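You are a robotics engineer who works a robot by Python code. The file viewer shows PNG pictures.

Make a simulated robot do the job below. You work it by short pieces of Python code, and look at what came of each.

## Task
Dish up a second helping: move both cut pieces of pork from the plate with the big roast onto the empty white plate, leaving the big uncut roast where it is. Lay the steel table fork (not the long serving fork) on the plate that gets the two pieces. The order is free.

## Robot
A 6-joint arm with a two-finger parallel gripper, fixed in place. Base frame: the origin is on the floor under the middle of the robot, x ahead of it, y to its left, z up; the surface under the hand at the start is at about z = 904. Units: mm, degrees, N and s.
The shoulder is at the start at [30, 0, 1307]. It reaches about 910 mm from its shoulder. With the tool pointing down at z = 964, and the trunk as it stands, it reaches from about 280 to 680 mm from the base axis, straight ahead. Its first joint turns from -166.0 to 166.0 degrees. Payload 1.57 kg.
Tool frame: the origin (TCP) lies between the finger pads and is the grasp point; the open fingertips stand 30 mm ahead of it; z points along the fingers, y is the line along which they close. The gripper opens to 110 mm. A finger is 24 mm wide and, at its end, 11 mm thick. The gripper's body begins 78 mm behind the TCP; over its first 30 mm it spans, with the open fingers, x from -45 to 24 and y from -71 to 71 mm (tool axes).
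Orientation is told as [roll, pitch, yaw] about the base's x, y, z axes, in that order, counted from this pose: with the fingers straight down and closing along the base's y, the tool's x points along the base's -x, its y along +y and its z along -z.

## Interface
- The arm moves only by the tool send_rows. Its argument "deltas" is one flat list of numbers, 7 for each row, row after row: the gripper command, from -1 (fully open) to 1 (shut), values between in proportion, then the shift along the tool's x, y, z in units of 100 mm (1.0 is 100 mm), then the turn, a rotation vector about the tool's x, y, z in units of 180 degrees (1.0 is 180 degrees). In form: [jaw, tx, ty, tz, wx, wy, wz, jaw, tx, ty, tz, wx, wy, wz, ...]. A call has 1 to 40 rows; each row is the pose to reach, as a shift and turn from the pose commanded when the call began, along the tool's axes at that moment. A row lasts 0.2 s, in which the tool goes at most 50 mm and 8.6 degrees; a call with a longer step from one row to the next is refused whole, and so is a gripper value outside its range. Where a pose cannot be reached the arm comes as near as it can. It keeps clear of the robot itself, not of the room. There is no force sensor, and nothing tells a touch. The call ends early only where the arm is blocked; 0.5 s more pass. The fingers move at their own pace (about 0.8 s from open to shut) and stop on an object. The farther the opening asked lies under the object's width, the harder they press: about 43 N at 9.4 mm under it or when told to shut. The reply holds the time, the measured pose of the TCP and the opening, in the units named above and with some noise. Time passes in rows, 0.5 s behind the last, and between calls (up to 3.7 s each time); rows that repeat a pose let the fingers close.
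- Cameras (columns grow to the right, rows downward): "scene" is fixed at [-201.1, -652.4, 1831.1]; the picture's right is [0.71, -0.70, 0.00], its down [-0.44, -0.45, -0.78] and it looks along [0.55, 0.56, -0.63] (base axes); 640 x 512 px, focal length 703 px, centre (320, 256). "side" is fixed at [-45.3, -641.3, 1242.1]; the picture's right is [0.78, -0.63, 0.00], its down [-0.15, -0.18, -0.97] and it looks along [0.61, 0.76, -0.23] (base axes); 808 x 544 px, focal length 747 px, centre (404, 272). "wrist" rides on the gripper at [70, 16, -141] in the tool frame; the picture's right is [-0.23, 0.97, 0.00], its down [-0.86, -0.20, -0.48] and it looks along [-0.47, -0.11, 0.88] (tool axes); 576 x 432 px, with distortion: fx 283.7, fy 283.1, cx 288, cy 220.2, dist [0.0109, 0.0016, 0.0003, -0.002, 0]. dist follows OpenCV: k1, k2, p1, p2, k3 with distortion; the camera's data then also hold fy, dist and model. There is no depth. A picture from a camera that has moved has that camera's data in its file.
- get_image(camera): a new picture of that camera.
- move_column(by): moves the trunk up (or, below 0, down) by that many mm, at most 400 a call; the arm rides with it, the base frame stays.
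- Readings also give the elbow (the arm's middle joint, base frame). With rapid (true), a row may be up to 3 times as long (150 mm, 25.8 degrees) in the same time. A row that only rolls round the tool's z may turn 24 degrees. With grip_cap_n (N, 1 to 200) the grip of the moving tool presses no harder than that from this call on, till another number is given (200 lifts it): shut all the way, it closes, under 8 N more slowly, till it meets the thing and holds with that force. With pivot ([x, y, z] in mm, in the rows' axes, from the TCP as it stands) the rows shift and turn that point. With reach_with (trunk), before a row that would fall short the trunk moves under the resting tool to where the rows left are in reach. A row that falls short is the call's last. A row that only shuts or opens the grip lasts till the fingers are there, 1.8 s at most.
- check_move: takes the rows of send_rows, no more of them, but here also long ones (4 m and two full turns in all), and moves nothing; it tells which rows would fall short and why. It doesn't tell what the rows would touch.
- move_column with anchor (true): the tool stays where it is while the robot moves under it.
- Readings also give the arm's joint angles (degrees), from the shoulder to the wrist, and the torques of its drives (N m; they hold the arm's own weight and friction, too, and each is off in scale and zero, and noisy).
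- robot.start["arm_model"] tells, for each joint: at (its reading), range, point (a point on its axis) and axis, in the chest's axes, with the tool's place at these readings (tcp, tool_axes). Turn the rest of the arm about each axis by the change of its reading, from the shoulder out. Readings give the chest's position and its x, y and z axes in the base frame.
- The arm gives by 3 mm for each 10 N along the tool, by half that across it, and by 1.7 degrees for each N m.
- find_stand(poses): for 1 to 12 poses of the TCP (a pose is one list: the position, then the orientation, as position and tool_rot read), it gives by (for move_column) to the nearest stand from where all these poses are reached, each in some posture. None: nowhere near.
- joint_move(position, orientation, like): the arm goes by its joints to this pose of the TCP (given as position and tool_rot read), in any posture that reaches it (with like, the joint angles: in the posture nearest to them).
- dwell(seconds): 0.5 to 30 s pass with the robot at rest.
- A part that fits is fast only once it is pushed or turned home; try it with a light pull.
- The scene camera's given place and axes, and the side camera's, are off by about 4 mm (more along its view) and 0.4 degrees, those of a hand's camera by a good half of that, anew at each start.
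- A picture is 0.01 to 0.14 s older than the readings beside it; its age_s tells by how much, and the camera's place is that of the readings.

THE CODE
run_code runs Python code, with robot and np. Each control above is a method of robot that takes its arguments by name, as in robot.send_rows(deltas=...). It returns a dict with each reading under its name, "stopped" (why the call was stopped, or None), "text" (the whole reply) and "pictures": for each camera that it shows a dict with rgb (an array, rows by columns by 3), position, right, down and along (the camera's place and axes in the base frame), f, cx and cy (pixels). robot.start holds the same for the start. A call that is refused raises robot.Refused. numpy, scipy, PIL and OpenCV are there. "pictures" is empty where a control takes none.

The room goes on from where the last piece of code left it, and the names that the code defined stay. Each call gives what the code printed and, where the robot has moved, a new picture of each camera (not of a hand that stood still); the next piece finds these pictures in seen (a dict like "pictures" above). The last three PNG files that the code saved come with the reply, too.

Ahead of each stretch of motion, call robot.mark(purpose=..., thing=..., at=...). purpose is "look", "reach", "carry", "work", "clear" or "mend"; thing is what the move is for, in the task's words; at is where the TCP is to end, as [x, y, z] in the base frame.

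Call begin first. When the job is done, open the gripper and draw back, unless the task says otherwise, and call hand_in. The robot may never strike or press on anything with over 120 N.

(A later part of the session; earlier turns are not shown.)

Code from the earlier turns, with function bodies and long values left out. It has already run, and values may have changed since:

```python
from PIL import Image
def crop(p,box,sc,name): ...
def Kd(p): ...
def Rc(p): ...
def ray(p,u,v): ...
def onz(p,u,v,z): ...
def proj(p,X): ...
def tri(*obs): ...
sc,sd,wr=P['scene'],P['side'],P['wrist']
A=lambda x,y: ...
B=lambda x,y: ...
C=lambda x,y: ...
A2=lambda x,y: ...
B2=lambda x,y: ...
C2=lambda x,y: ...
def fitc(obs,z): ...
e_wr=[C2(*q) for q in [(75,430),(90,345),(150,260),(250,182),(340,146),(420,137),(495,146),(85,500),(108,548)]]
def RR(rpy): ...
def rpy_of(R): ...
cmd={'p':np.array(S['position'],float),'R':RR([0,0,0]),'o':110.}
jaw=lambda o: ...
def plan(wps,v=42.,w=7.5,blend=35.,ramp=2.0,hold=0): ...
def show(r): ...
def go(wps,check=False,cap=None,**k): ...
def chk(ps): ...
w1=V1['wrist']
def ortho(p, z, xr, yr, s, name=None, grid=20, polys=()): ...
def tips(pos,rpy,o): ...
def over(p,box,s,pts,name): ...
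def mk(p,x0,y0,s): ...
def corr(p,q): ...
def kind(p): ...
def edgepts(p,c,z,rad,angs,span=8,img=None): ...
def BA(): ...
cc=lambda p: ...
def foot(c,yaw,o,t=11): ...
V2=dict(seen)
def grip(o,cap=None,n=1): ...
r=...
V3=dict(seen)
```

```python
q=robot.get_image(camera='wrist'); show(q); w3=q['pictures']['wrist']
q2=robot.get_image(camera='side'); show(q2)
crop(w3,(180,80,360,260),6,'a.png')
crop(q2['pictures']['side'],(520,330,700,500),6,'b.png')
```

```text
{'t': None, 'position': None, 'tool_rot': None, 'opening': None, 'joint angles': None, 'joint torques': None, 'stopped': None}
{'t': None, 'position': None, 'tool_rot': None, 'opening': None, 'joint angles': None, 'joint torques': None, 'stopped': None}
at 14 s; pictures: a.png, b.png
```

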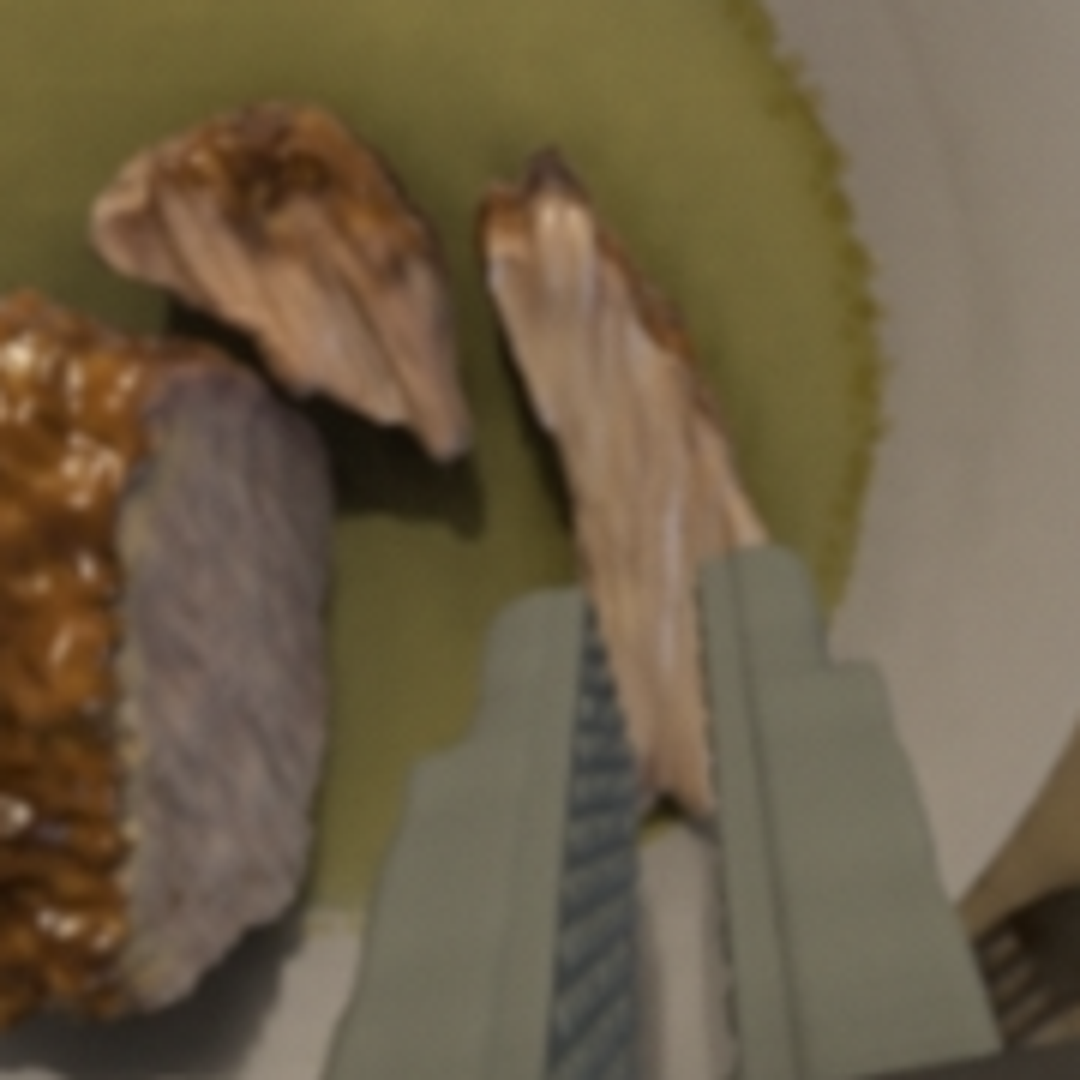

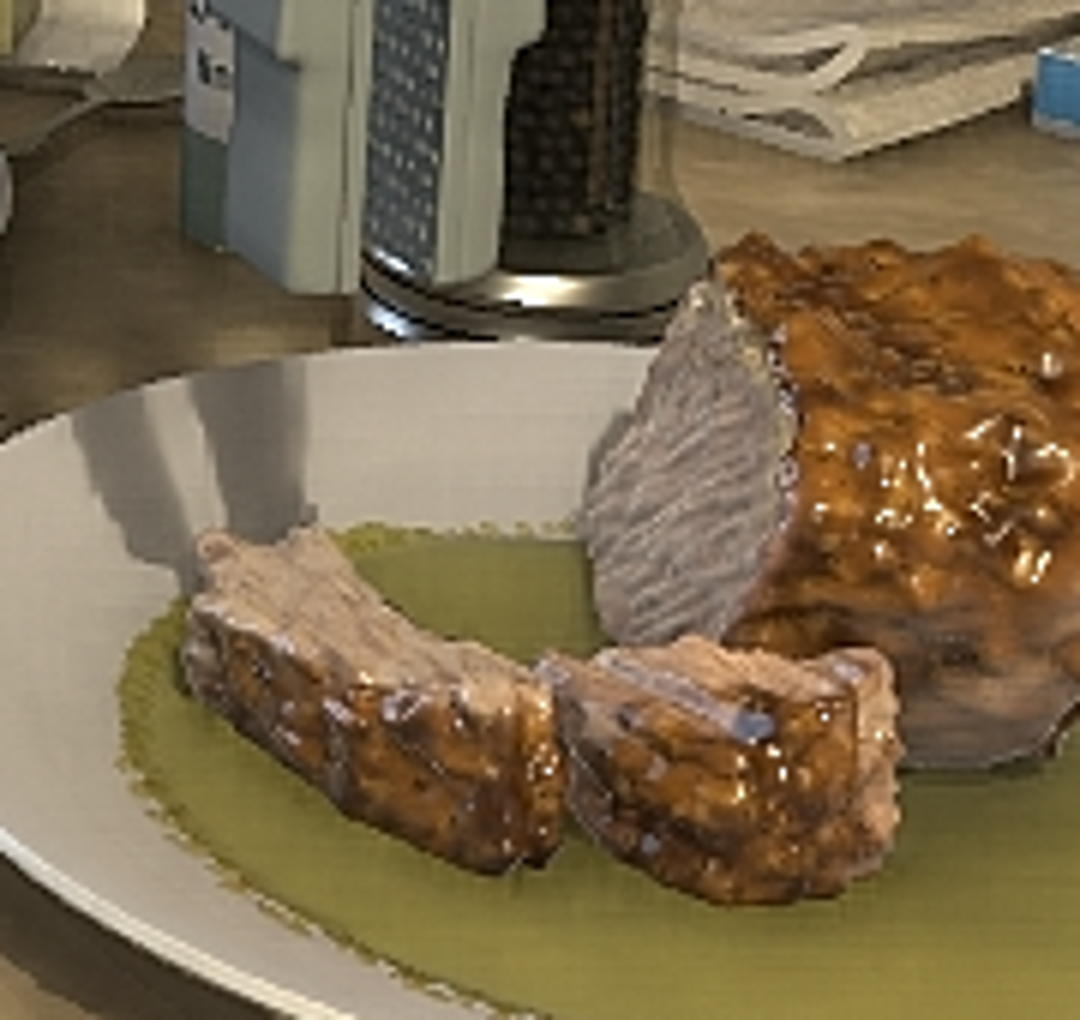

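```python
robot.mark(purpose='mend',thing='long cut piece of pork',at=[476.5,-250,950.5])
cmd['o']=38.
r=go([((476.5,-250,995),(0,0,68),38,14),((476.5,-250,950.5),(0,0,68),38,14)],cap=200)
V4=r['pictures']; r4=r
crop(V4['wrist'],(130,80,390,280),5,'a.png')
crop(V4['side'],(490,390,770,530),5,'b.png')
```

```text
{'t': 16.3, 'position': [476.0, -250.3, 952.8], 'tool_rot': [0.3, 0.1, 67.9], 'opening': 38.1, 'joint angles': [29.2, 60.2, 0.0, 88.2, -9.6, 37.0, -106.4], 'joint torques': [-0.84, -17.7, 0.76, -4.79, 0.02, 0.24, 0.03], 'stopped': None}
rows 8 err [-0.5 -0.3  2.3]
Traceback (most recent call last):
  File "code17", line 6, in <module>
    crop(V4['wrist'],(130,80,390,280),5,'a.png')
         ~~^^^^^^^^^
KeyError: 'wrist'
at 17 s; pictures: scene, wrist, side
```

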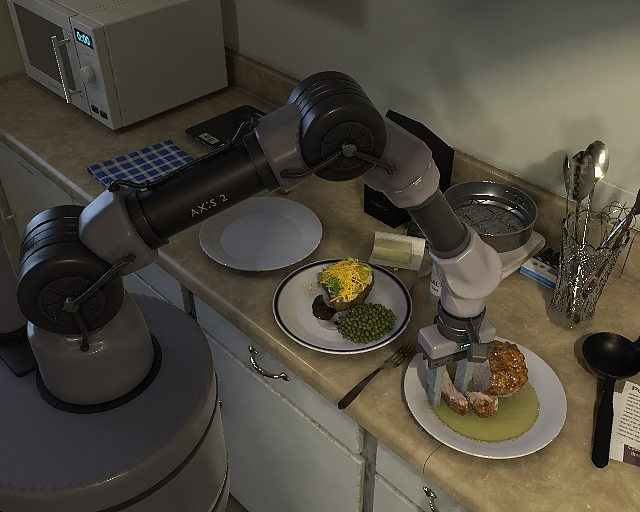

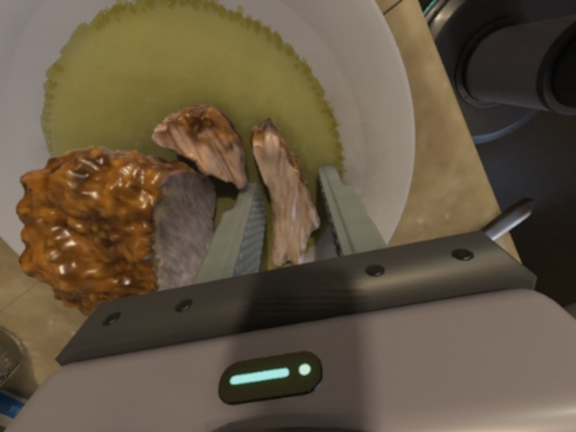

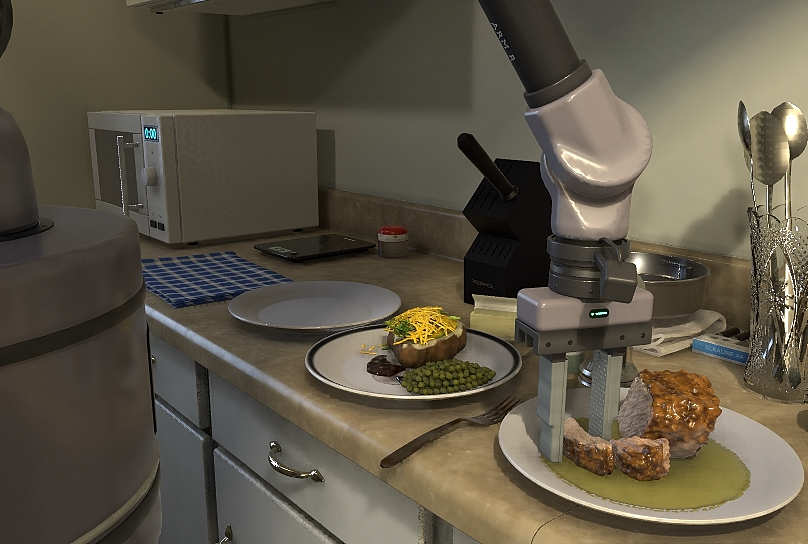

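```python
V4=dict(seen); r4=r
robot.mark(purpose='reach',thing='long cut piece of pork',at=[476.5,-250,951])
r=grip(0,cap=25)
r=robot.dwell(seconds=0.8); show(r)
V5={k:robot.get_image(camera=k)['pictures'][k] for k in('wrist','side')}
crop(V4['wrist'],(130,80,390,280),4,'a.png')
crop(V5['wrist'],(130,80,390,280),4,'b.png')
crop(V5['side'],(490,390,770,530),5,'c.png')
```

```text
{'t': 18.1, 'position': [475.7, -250.1, 952.4], 'tool_rot': [0.0, 0.1, 67.8], 'opening': 21.0, 'joint angles': [29.2, 60.0, 0.0, 88.8, -9.5, 36.1, -106.0], 'joint torques': [-0.76, -18.71, 0.9, -4.97, 0.0, 0.06, 0.0], 'stopped': None}
{'t': 19.0, 'position': [475.8, -250.2, 952.5], 'tool_rot': [-0.1, 0.1, 67.8], 'opening': 19.3, 'joint angles': [29.2, 60.0, 0.0, 88.8, -9.4, 36.1, -106.0], 'joint torques': [-0.73, -18.53, 0.66, -4.3, 0.02, 0.12, 0.0], 'stopped': None}
at 19 s; pictures: scene, wrist, side, a.png, b.png, c.png
```

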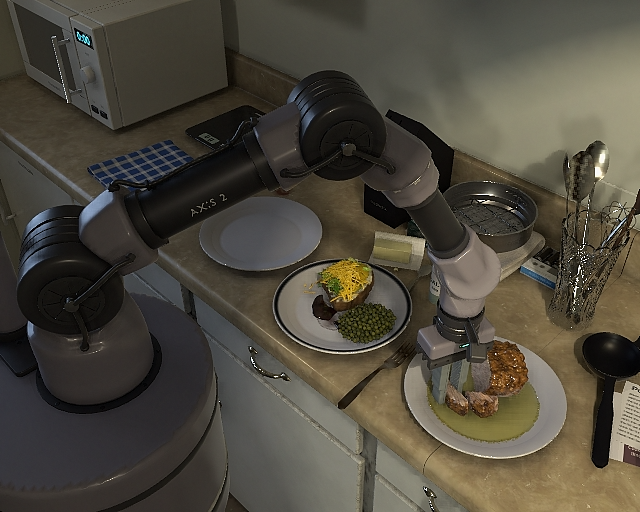

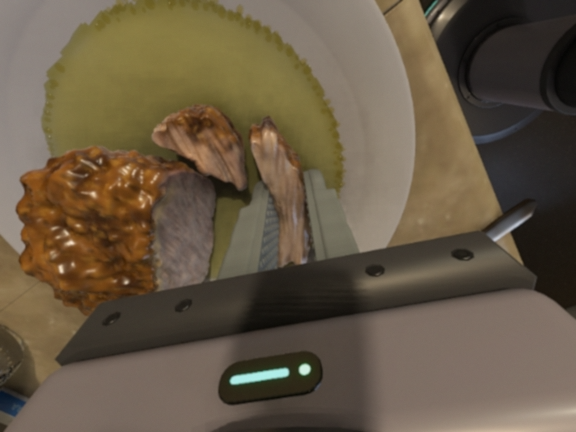

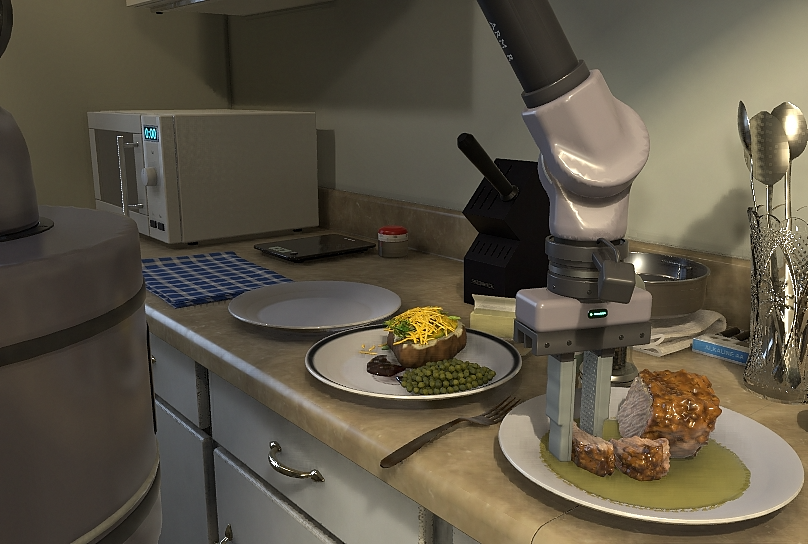

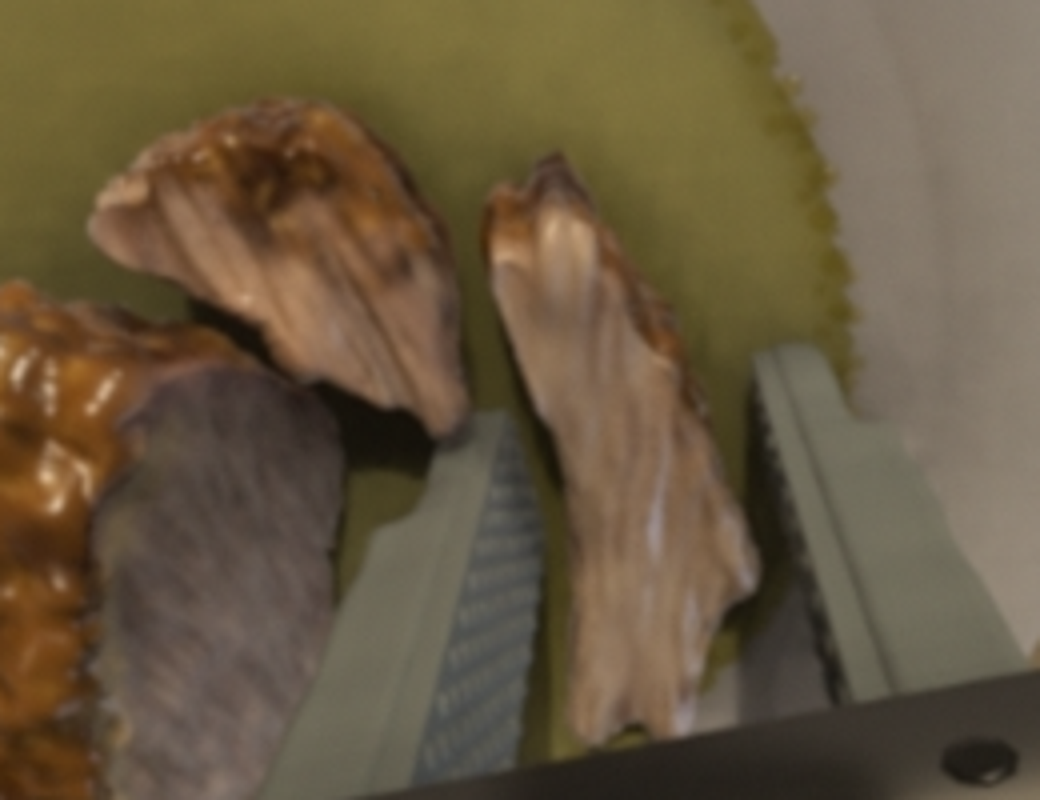

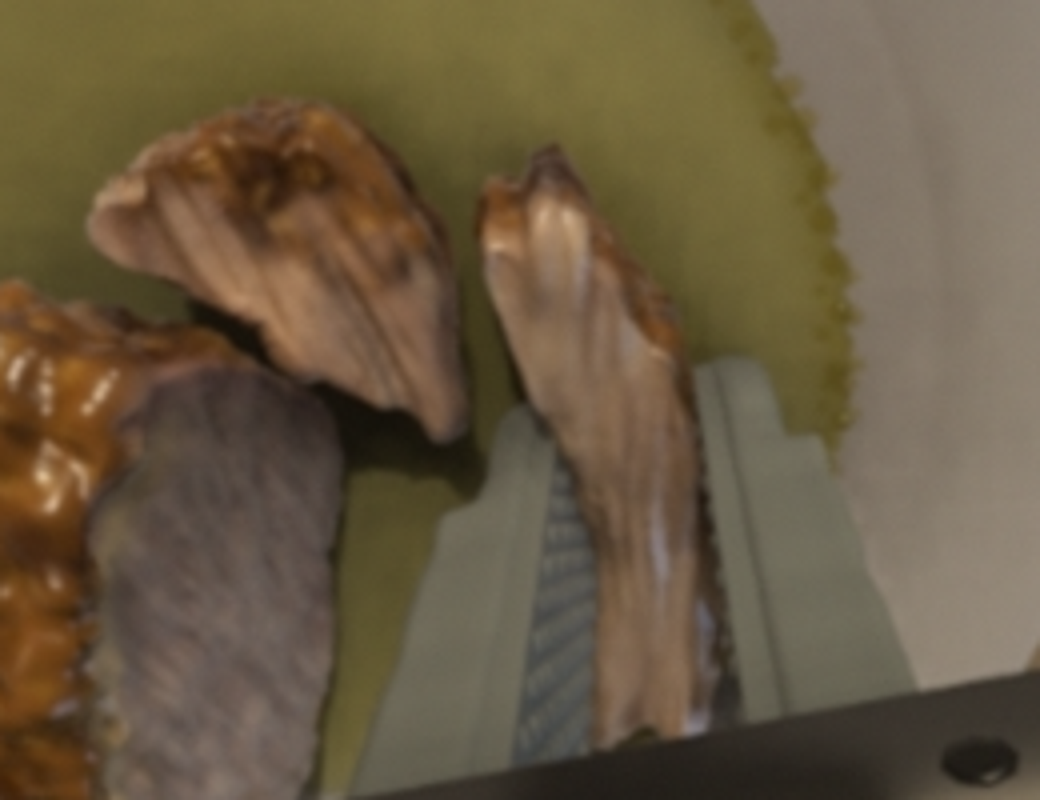

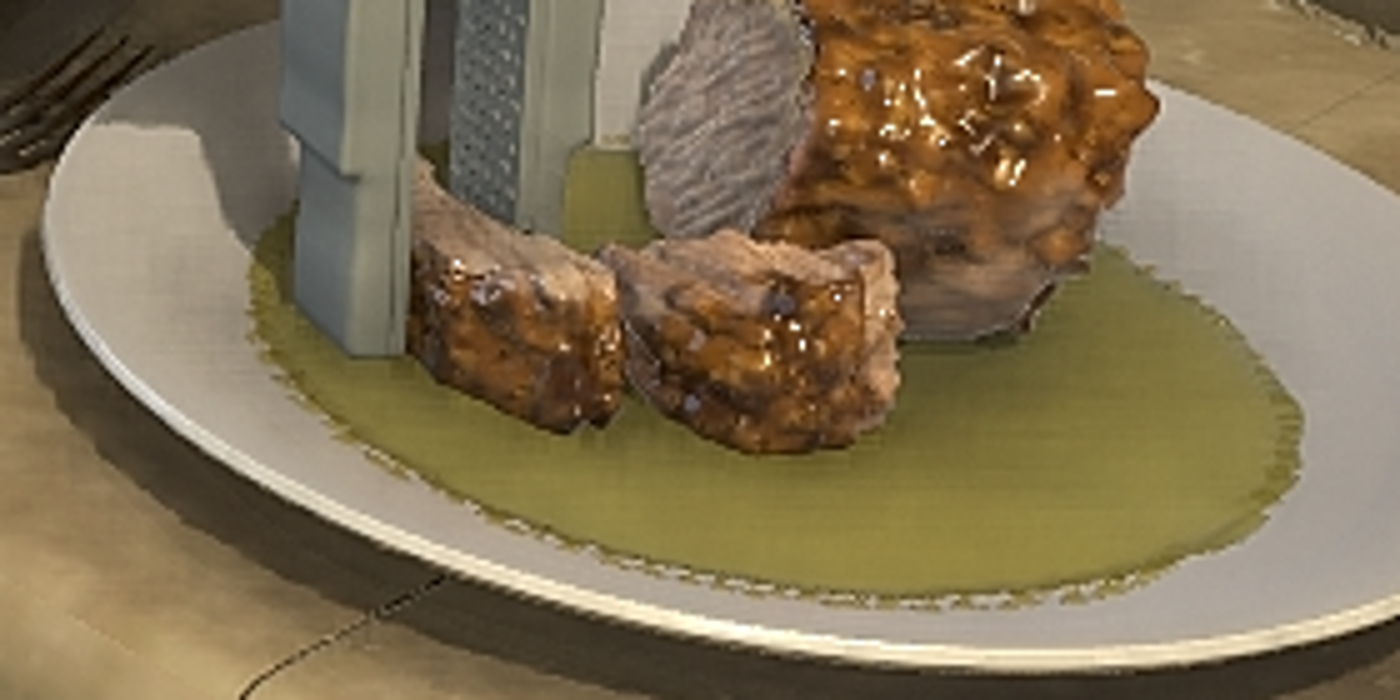

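```python
robot.mark(purpose='carry',thing='long cut piece of pork',at=[560,320,953])
r=go([((476.5,-250,972),(0,0,68),0,9),((476.5,-250,1020),(0,0,68),0,20)],cap=20)
```

```text
{'t': 21.1, 'position': [476.8, -249.6, 1021.5], 'tool_rot': [-0.1, 0.1, 67.9], 'opening': 19.6, 'joint angles': [29.1, 51.2, 0.0, 91.5, -11.3, 43.2, -108.0], 'joint torques': [-0.4, -18.99, 0.96, -6.13, 0.14, -0.01, 0.0], 'stopped': None}
rows 7 err [0.3 0.4 1.5]
at 21 s; pictures: scene, wrist, side
```

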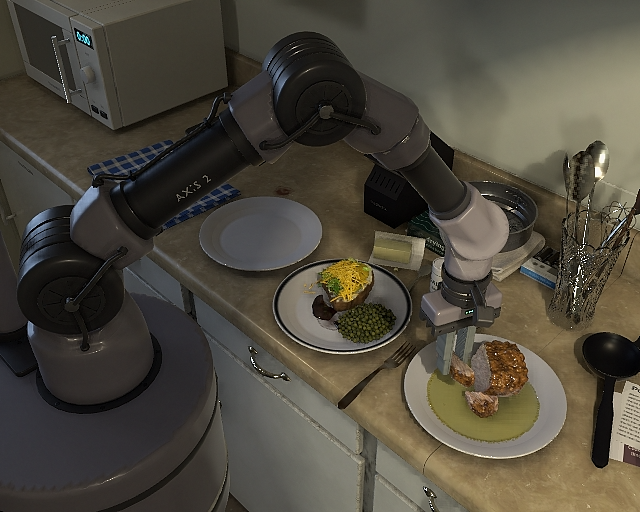

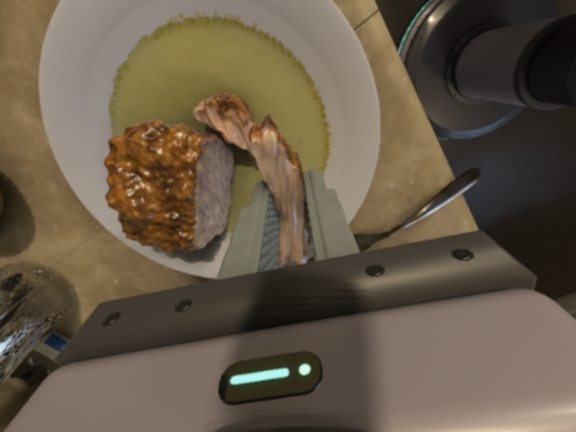

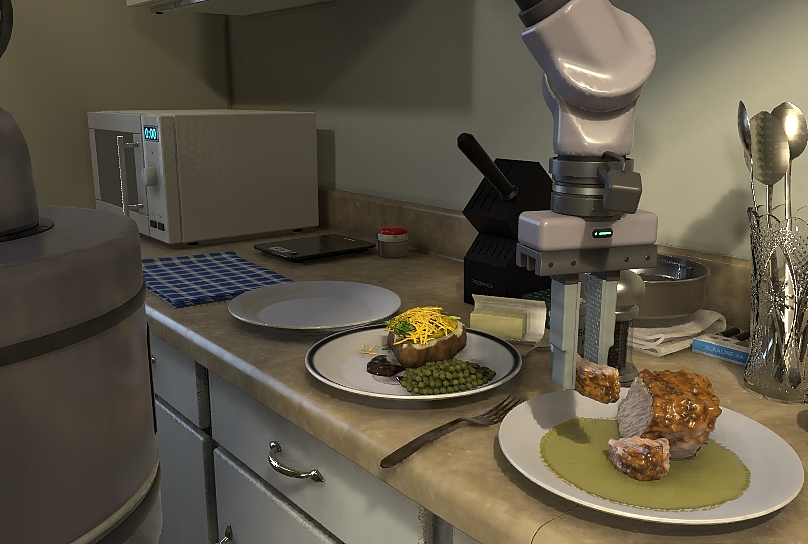

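```python
V6=dict(seen); r6=r
T=tips(r['position'],r['tool_rot'],r['opening']+2.3)
over(cc(V6['side']),(535,335,645,420),10,T,'a.png')
scc,sdc=cc(sc),cc(sd)
print('cheese',tri((scc,*A2(830,400)[1:]),(sdc,*B2(880,170)[1:])))
W=[((482,-200,1060),(0,0,62),0,35),((540,300,1060),(0,0,4),0,40),((545,345,1005),(0,0,0),0,30),((545,345,952.5),(0,0,0),0,14)]
Z=go(W,check=True,ramp=3); print(Z.round(1)[:,:3])
```

```text
cheese (array([575.7,  61.8, 972.3]), [1.9, 1.9])
24 every row is in reach
[[ 477.  -245.7 1023.4]
 [ 478.4 -232.7 1033.8]
 [ 481.1 -208.4 1046.9]
 [ 484.9 -175.3 1056.9]
 [ 489.2 -138.1 1060. ]
 [ 493.7  -99.1 1060. ]
 [ 498.2  -60.1 1060. ]
 [ 502.8  -21.1 1060. ]
 [ 507.3   17.9 1060. ]
 [ 511.8   56.8 1060. ]
 [ 516.3   95.8 1060. ]
 [ 520.8  134.8 1060. ]
 [ 525.4  173.8 1060. ]
 [ 529.9  212.8 1060. ]
 [ 534.4  251.5 1059.7]
 [ 538.3  285.2 1053.8]
 [ 541.3  312.2 1040.5]
 [ 543.4  330.5 1021.1]
 [ 544.5  340.7 1002.4]
 [ 545.   344.9  986.6]
 [ 545.   345.   972.8]
 [ 545.   345.   961.6]
 [ 545.   345.   954.8]
 [ 545.   345.   952.5]]
at 21 s; pictures: scene, wrist, side, a.png
```

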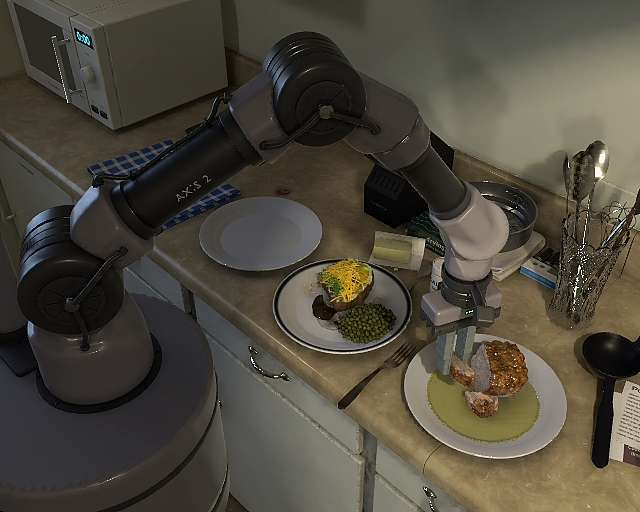

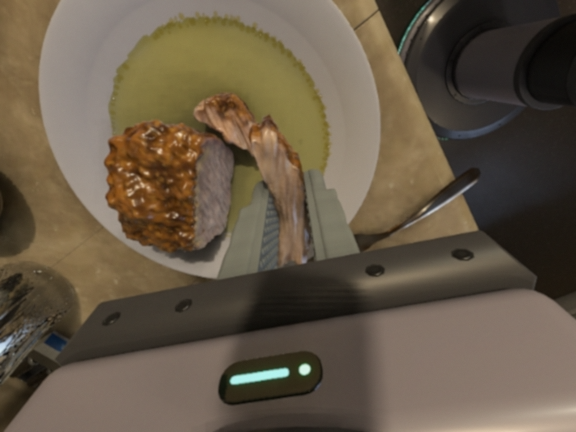

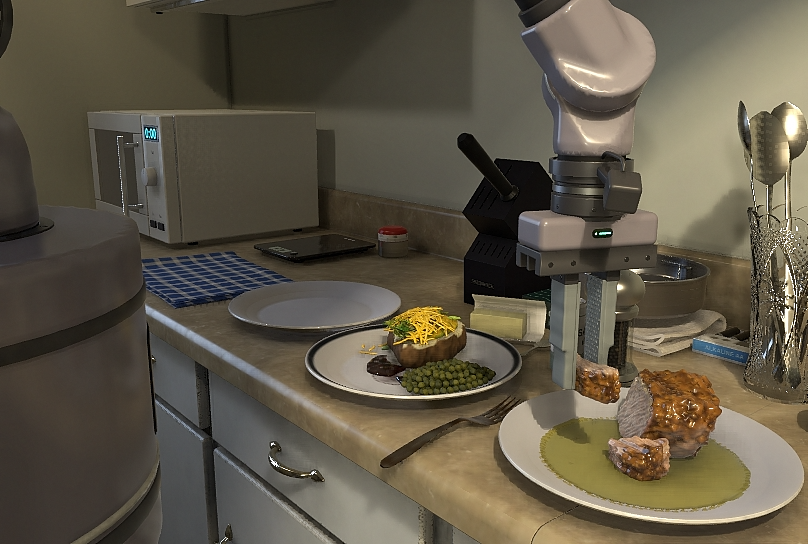

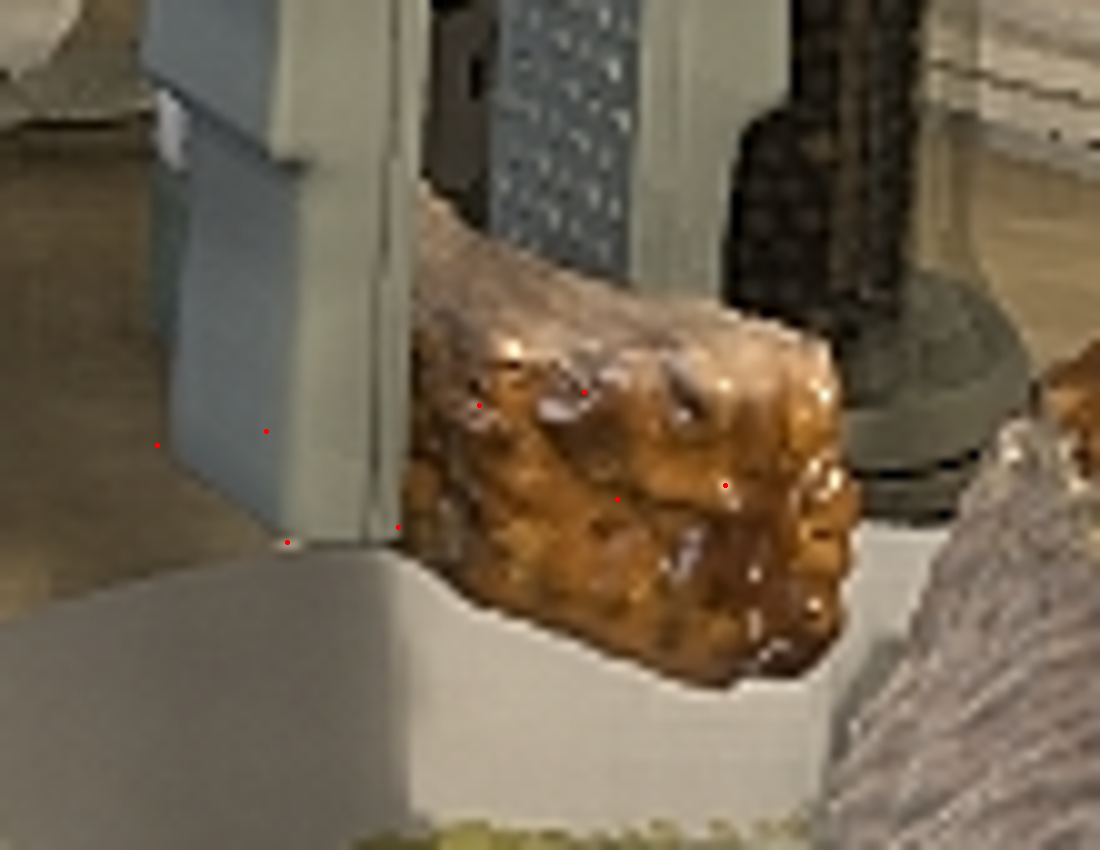

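```python
robot.mark(purpose='carry',thing='long cut piece of pork',at=[545,343,952])
W=[((482,-200,1050),(0,0,62),0,35),((540,300,1050),(0,0,4),0,40),((545,343,1000),(0,0,0),0,30),((545,343,951.5),(0,0,0),0,14)]
r=go(W,ramp=3)
```

```text
{'t': 26.1, 'position': [546.1, 342.9, 951.9], 'tool_rot': [0.1, 0.1, 0.0], 'opening': 19.6, 'joint angles': [-33.5, 76.2, 0.0, 50.0, -16.8, 62.9, 16.4], 'joint torques': [-0.38, -22.58, 0.63, -7.37, 0.01, 0.1, -0.02], 'stopped': None}
rows 23 err [ 1.1 -0.1  0.4]
at 26 s; pictures: scene, wrist, side
```

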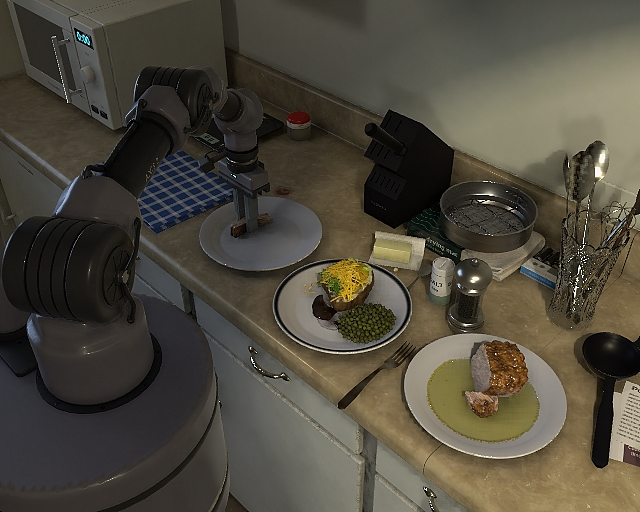

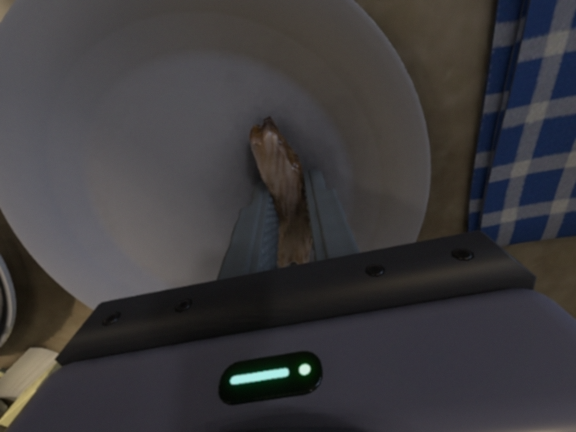

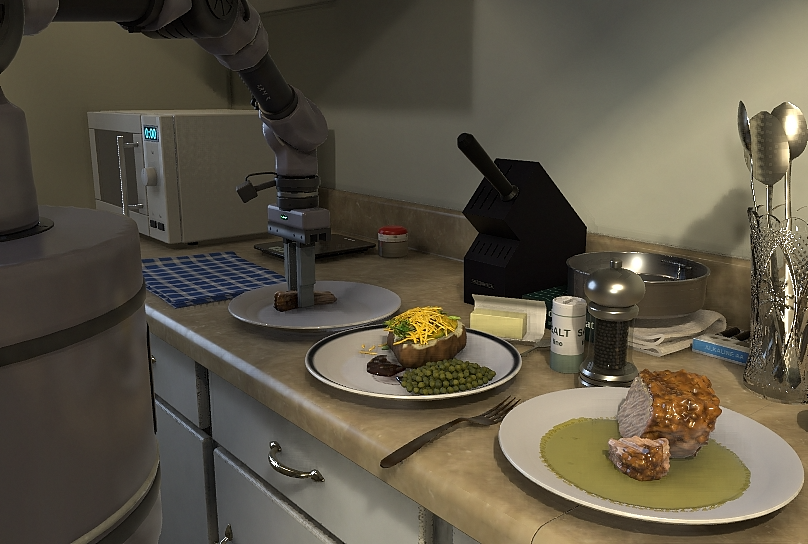

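```python
V7=dict(seen); r7=r
w7=cc(V7['wrist'])
e7=edgepts(w7,(543,297),934,130,list(range(-130,-20,8))+list(range(70,150,8)),span=7)
for z in(930,932,934,936): print(z,fitc(e7,z),fitc([(cc(wr),u,v) for _,u,v in e_wr],z))
im=Image.fromarray(np.clip(np.asarray(V7['side']['rgb'])*1.8,0,255).astype(np.uint8)).crop((250,265,370,335)).resize((1200,700),Image.BICUBIC); im.save('a.png')
ims=[ortho(cc(w),z,(460,550),(-350,-255),7,grid=10) for w,z in((V2['wrist'],945),(w1,945))]
o=Image.new('RGB',(ims[0].width*2,ims[0].height)); o.paste(ims[0],(0,0)); o.paste(ims[1],(ims[0].width,0)); o.save('b.png')
a=Image.fromarray(np.asarray(V7['side']['rgb'])).crop((595,420,685,490)).resize((720,560),Image.BICUBIC)
b=Image.fromarray(np.asarray(V7['scene']['rgb'])).crop((455,380,510,425)).resize((660,540),Image.BICUBIC)
o=Image.new('RGB',(1380,560)); o.paste(a,(0,0)); o.paste(b,(720,0)); o.save('c.png')
```

```text
930 (array([541.7, 293. , 134.1]), np.float64(6.3)) (array([548.2, 298. , 133.8]), np.float64(1.2))
932 (array([540.9, 293.8, 132.4]), np.float64(6.2)) (array([546.8, 297.8, 133.1]), np.float64(1.2))
934 (array([540.1, 294.5, 130.8]), np.float64(6.2)) (array([545.5, 297.6, 132.5]), np.float64(1.2))
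936 (array([539.3, 295.3, 129.2]), np.float64(6.1)) (array([544.1, 297.5, 131.8]), np.float64(1.2))
at 26 s; pictures: a.png, b.png, c.png
```

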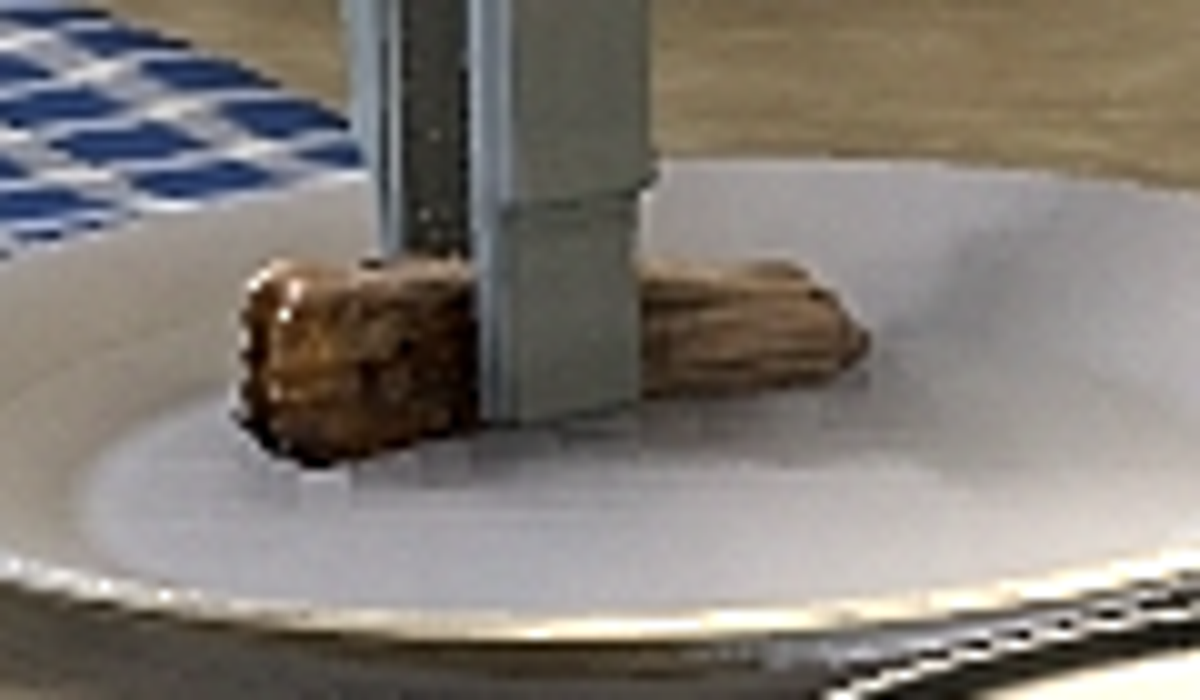

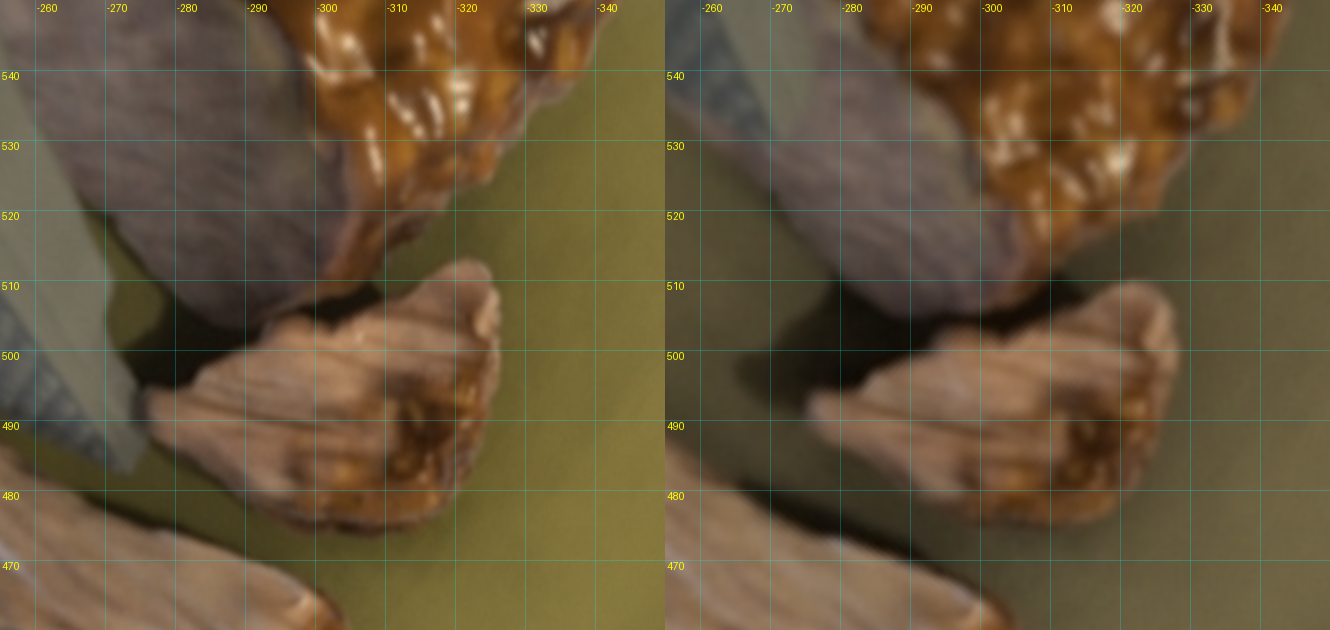

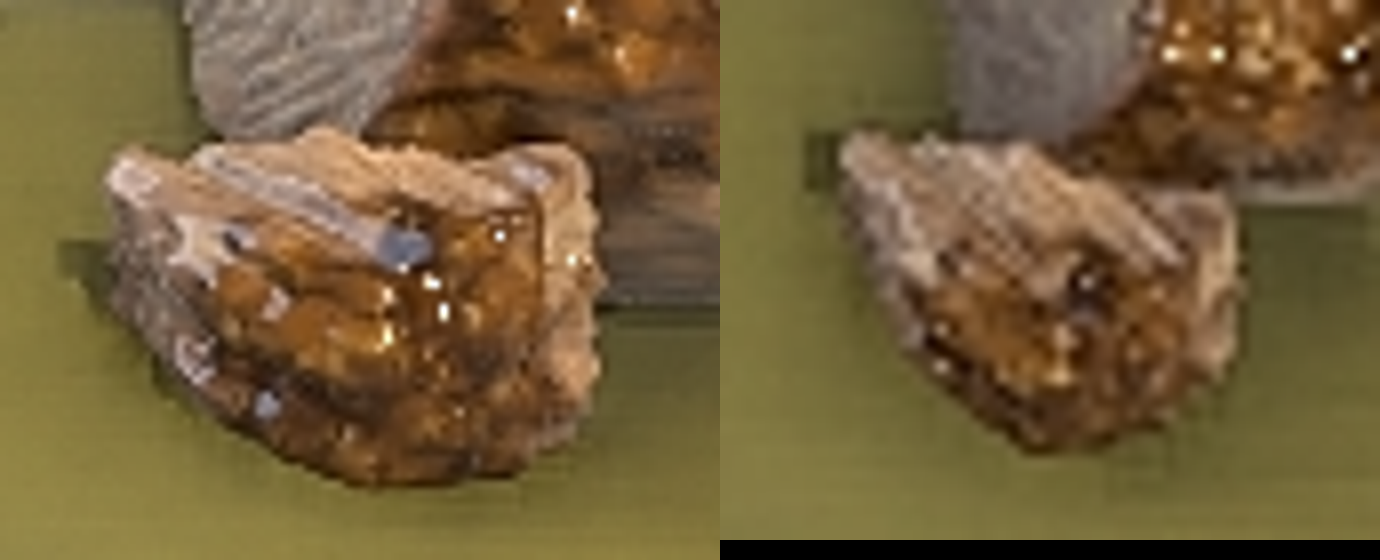

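```python
robot.mark(purpose='carry',thing='long cut piece of pork',at=[545,343,949])
rows=[jaw(0),0,0,0.025,0,0,0]+[jaw(40),0,0,0.025,0,0,0]
r=robot.send_rows(deltas=rows); cmd['p']=cmd['p']+cmd['R']@np.array([0,0,2.5]); cmd['o']=40.; show(r)
if r['opening']>36:
    robot.mark(purpose='clear',thing='long cut piece of pork',at=[545,343,1000])
    r=go([((545,343,1000),(0,0,0),40,25)],ramp=1.5)
```

```text
{'t': 26.9, 'position': [545.1, 342.7, 949.6], 'tool_rot': [0.1, 0.1, 0.0], 'opening': 40.9, 'joint angles': [-33.5, 76.6, 0.0, 49.8, -16.8, 62.9, 16.4], 'joint torques': [-0.8, -22.35, 0.8, -6.78, 0.04, -0.03, 0.04], 'stopped': None}
{'t': 28.1, 'position': [546.7, 341.5, 999.5], 'tool_rot': [0.2, 0.0, 0.0], 'opening': 40.9, 'joint angles': [-33.5, 70.0, 0.0, 54.0, -17.7, 65.7, 15.5], 'joint torques': [-0.89, -21.76, 0.87, -7.45, -0.02, 0.2, 0.01], 'stopped': None}
rows 4 err [ 1.7 -1.5 -0.5]
at 28 s; pictures: scene, wrist, side
```

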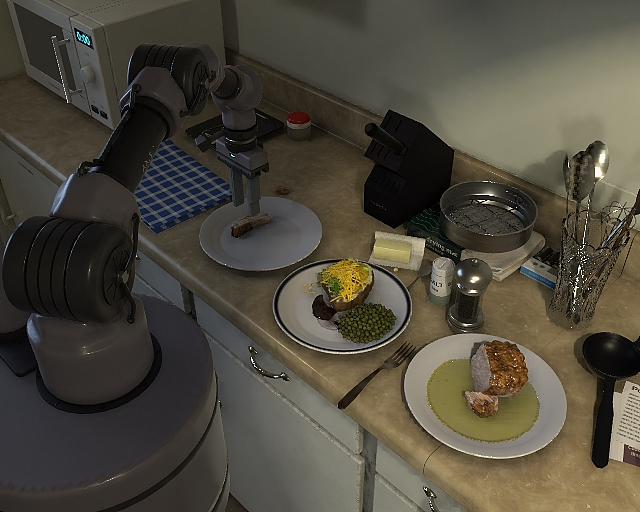

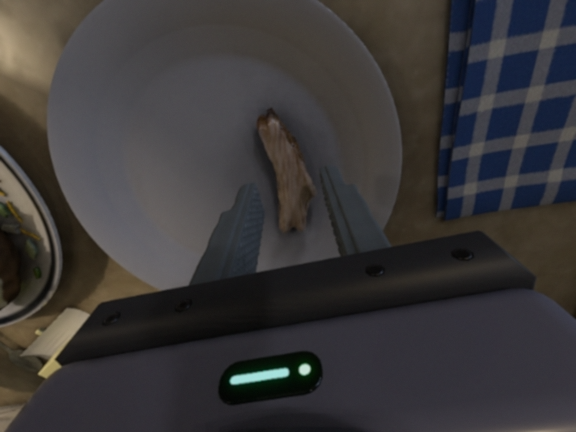

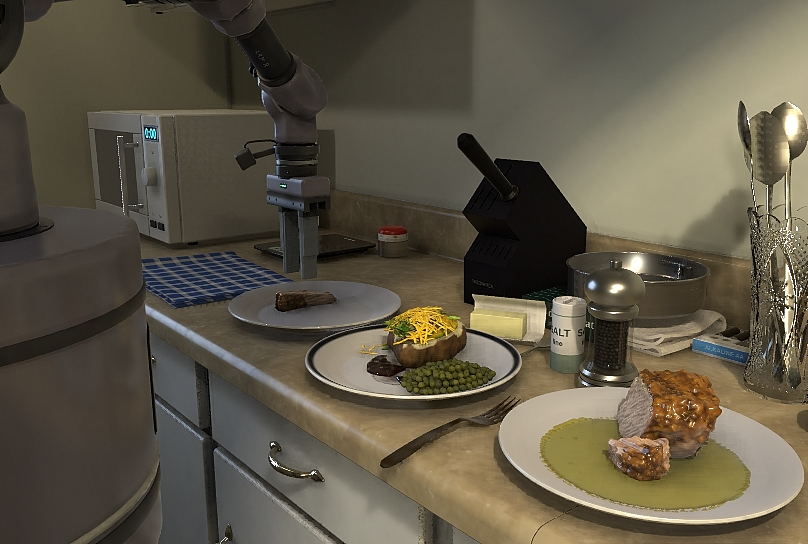

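```python
V8=dict(seen); r8=r
robot.mark(purpose='reach',thing='small cut piece of pork',at=[495.5,-300.5,952])
W=[((535,270,1045),(0,0,1),44,40),((497,-250,1050),(0,0,11),64,45),((495.5,-300.5,1012),(0,0,12),64,30)]
r=go(W,ramp=2.5)
```

```text
{'t': 32.6, 'position': [494.2, -300.9, 1012.5], 'tool_rot': [-0.2, -0.2, 12.2], 'opening': 63.5, 'joint angles': [33.0, 57.5, 0.0, 79.1, -13.2, 50.2, -58.4], 'joint torques': [-1.12, -20.3, 0.97, -6.19, 0.07, 0.16, 0.01], 'stopped': None}
rows 19 err [-1.3 -0.4  0.5]
at 33 s; pictures: scene, wrist, side
```

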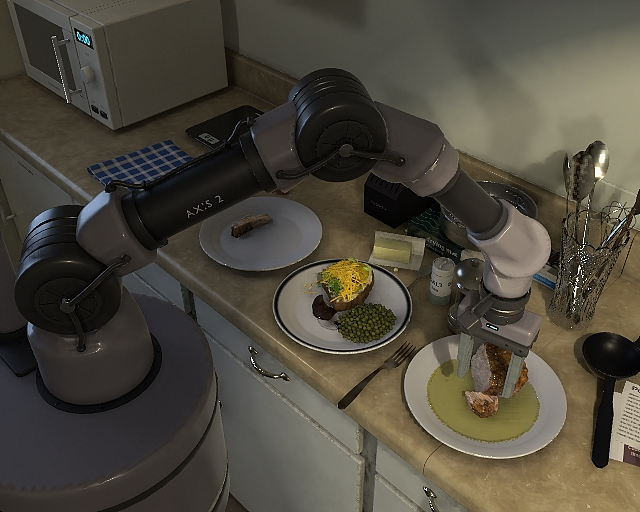

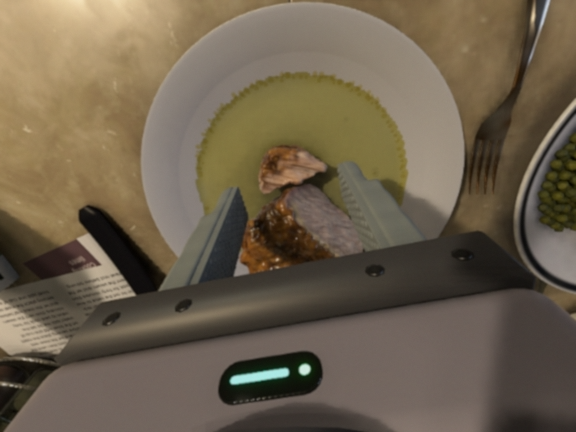

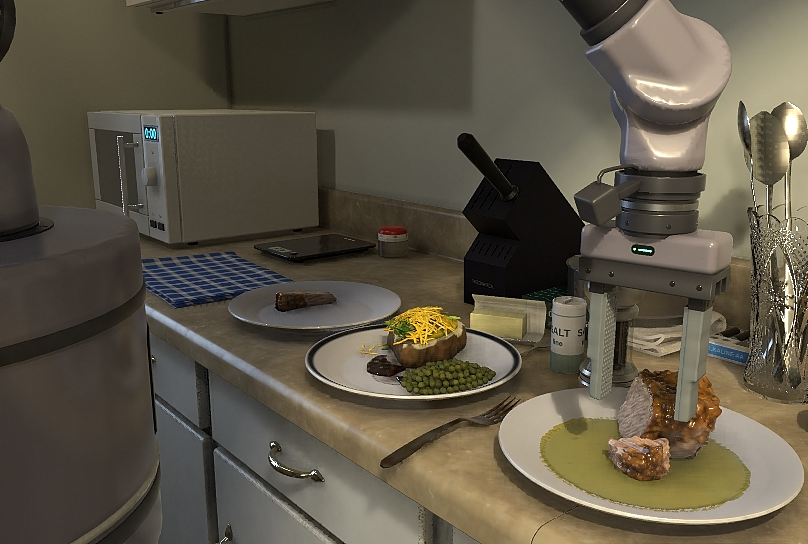

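```python
V9=dict(seen); r9=r
w9=cc(V9['wrist'])
ims=[ortho(w9,z,(450,560),(-350,-250),7,grid=10,polys=foot((495.5,-300.5),12,66)) for z in (935,950)]
o=Image.new('RGB',(ims[0].width*2,ims[0].height)); o.paste(ims[0],(0,0)); o.paste(ims[1],(ims[0].width,0)); o.save('a.png')
ortho(w9,912,(320,560),(-200,-70),5,'b.png',grid=10)
```

```text
at 33 s; pictures: a.png, b.png
```

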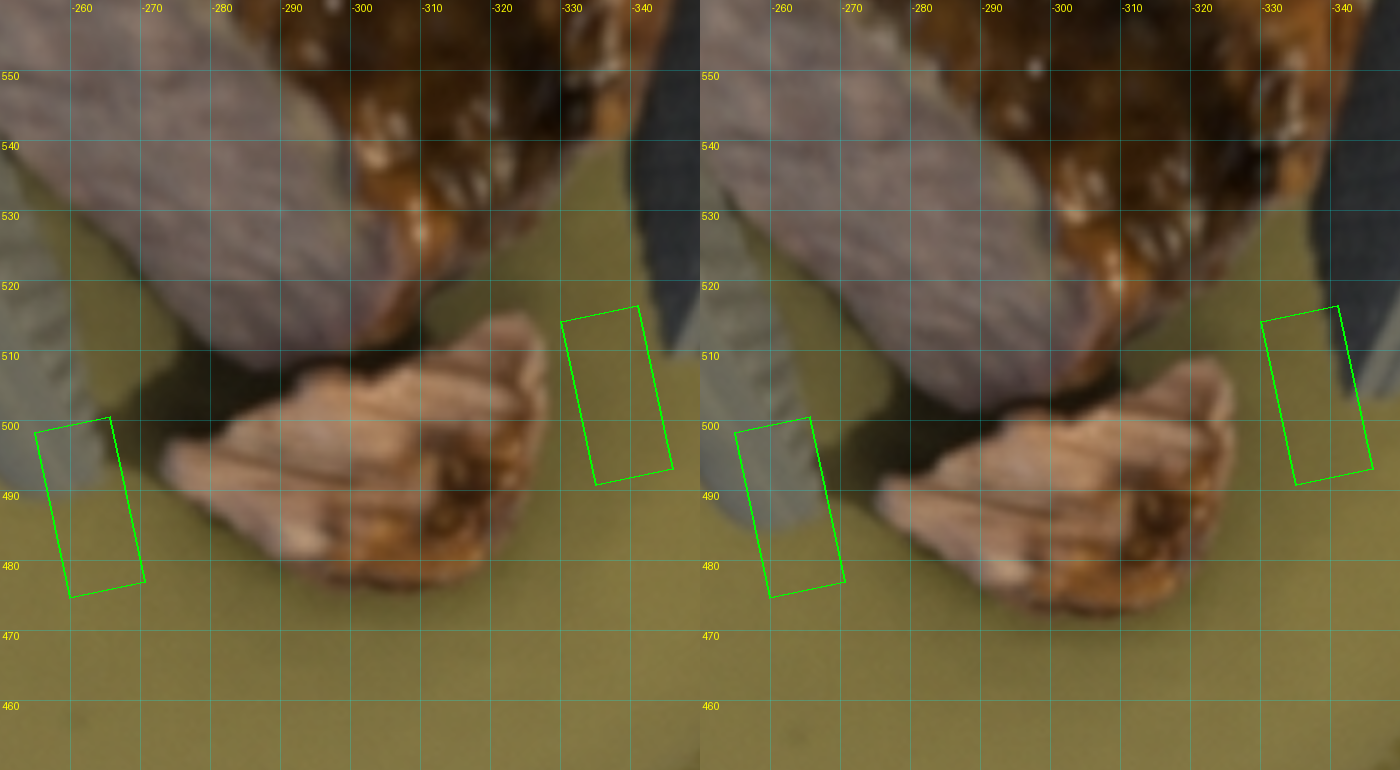

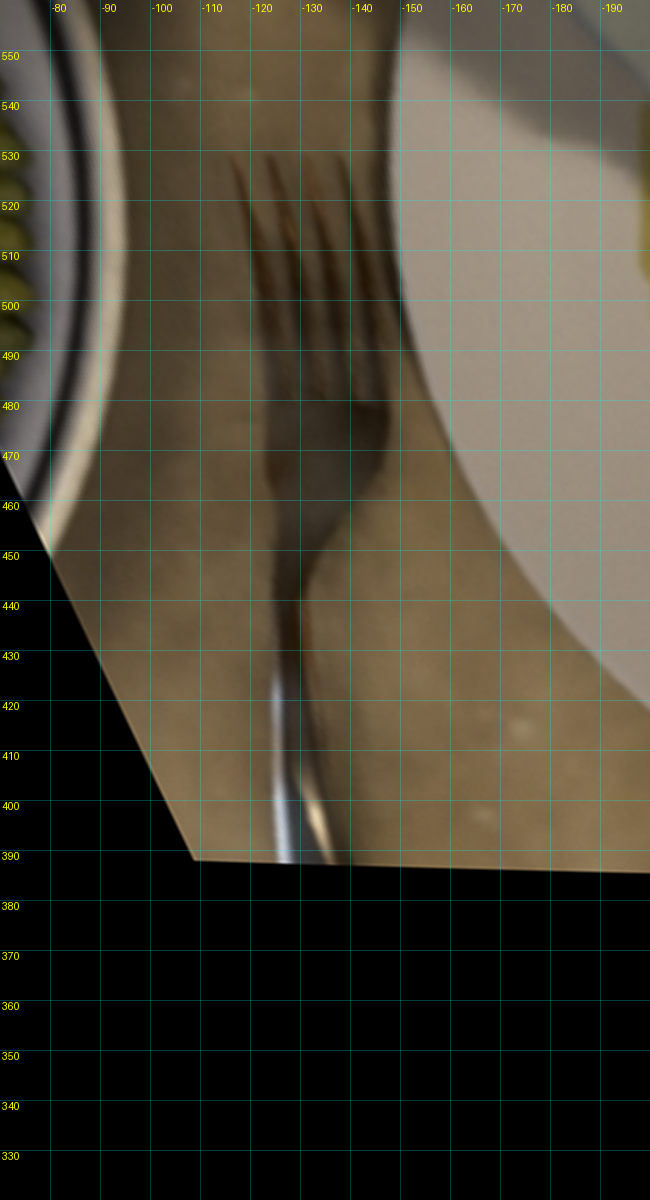

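```python
robot.mark(purpose='reach',thing='small cut piece of pork',at=[496.5,-300.7,952])
r=go([((496.8,-300.6,952),(0,0,10),64,16)])
if abs(r['position'][2]-952)<2.5:
    r=grip(0,cap=20)
    r=robot.dwell(seconds=1.0); show(r)
```

```text
{'t': 34.2, 'position': [497.4, -301.1, 951.4], 'tool_rot': [-0.2, 0.0, 10.0], 'opening': 63.5, 'joint angles': [32.7, 65.2, 0.0, 75.7, -12.1, 45.3, -54.2], 'joint torques': [-0.38, -20.67, 0.33, -5.89, 0.1, 0.0, -0.01], 'stopped': None}
rows 6 err [ 0.6 -0.5 -0.6]
{'t': 36.7, 'position': [496.9, -301.7, 954.4], 'tool_rot': [-0.2, -0.1, 10.0], 'opening': 35.4, 'joint angles': [32.7, 65.0, 0.0, 75.8, -11.9, 45.3, -54.3], 'joint torques': [-0.61, -20.24, 0.28, -5.19, 0.07, 0.1, 0.02], 'stopped': None}
{'t': 37.9, 'position': [496.9, -301.8, 954.3], 'tool_rot': [0.1, 0.0, 9.9], 'opening': 32.0, 'joint angles': [32.7, 65.2, 0.0, 75.4, -11.8, 45.9, -54.7], 'joint torques': [-0.53, -18.97, 0.54, -5.37, 0.06, 0.16, 0.01], 'stopped': None}
at 38 s; pictures: scene, wrist, side
```

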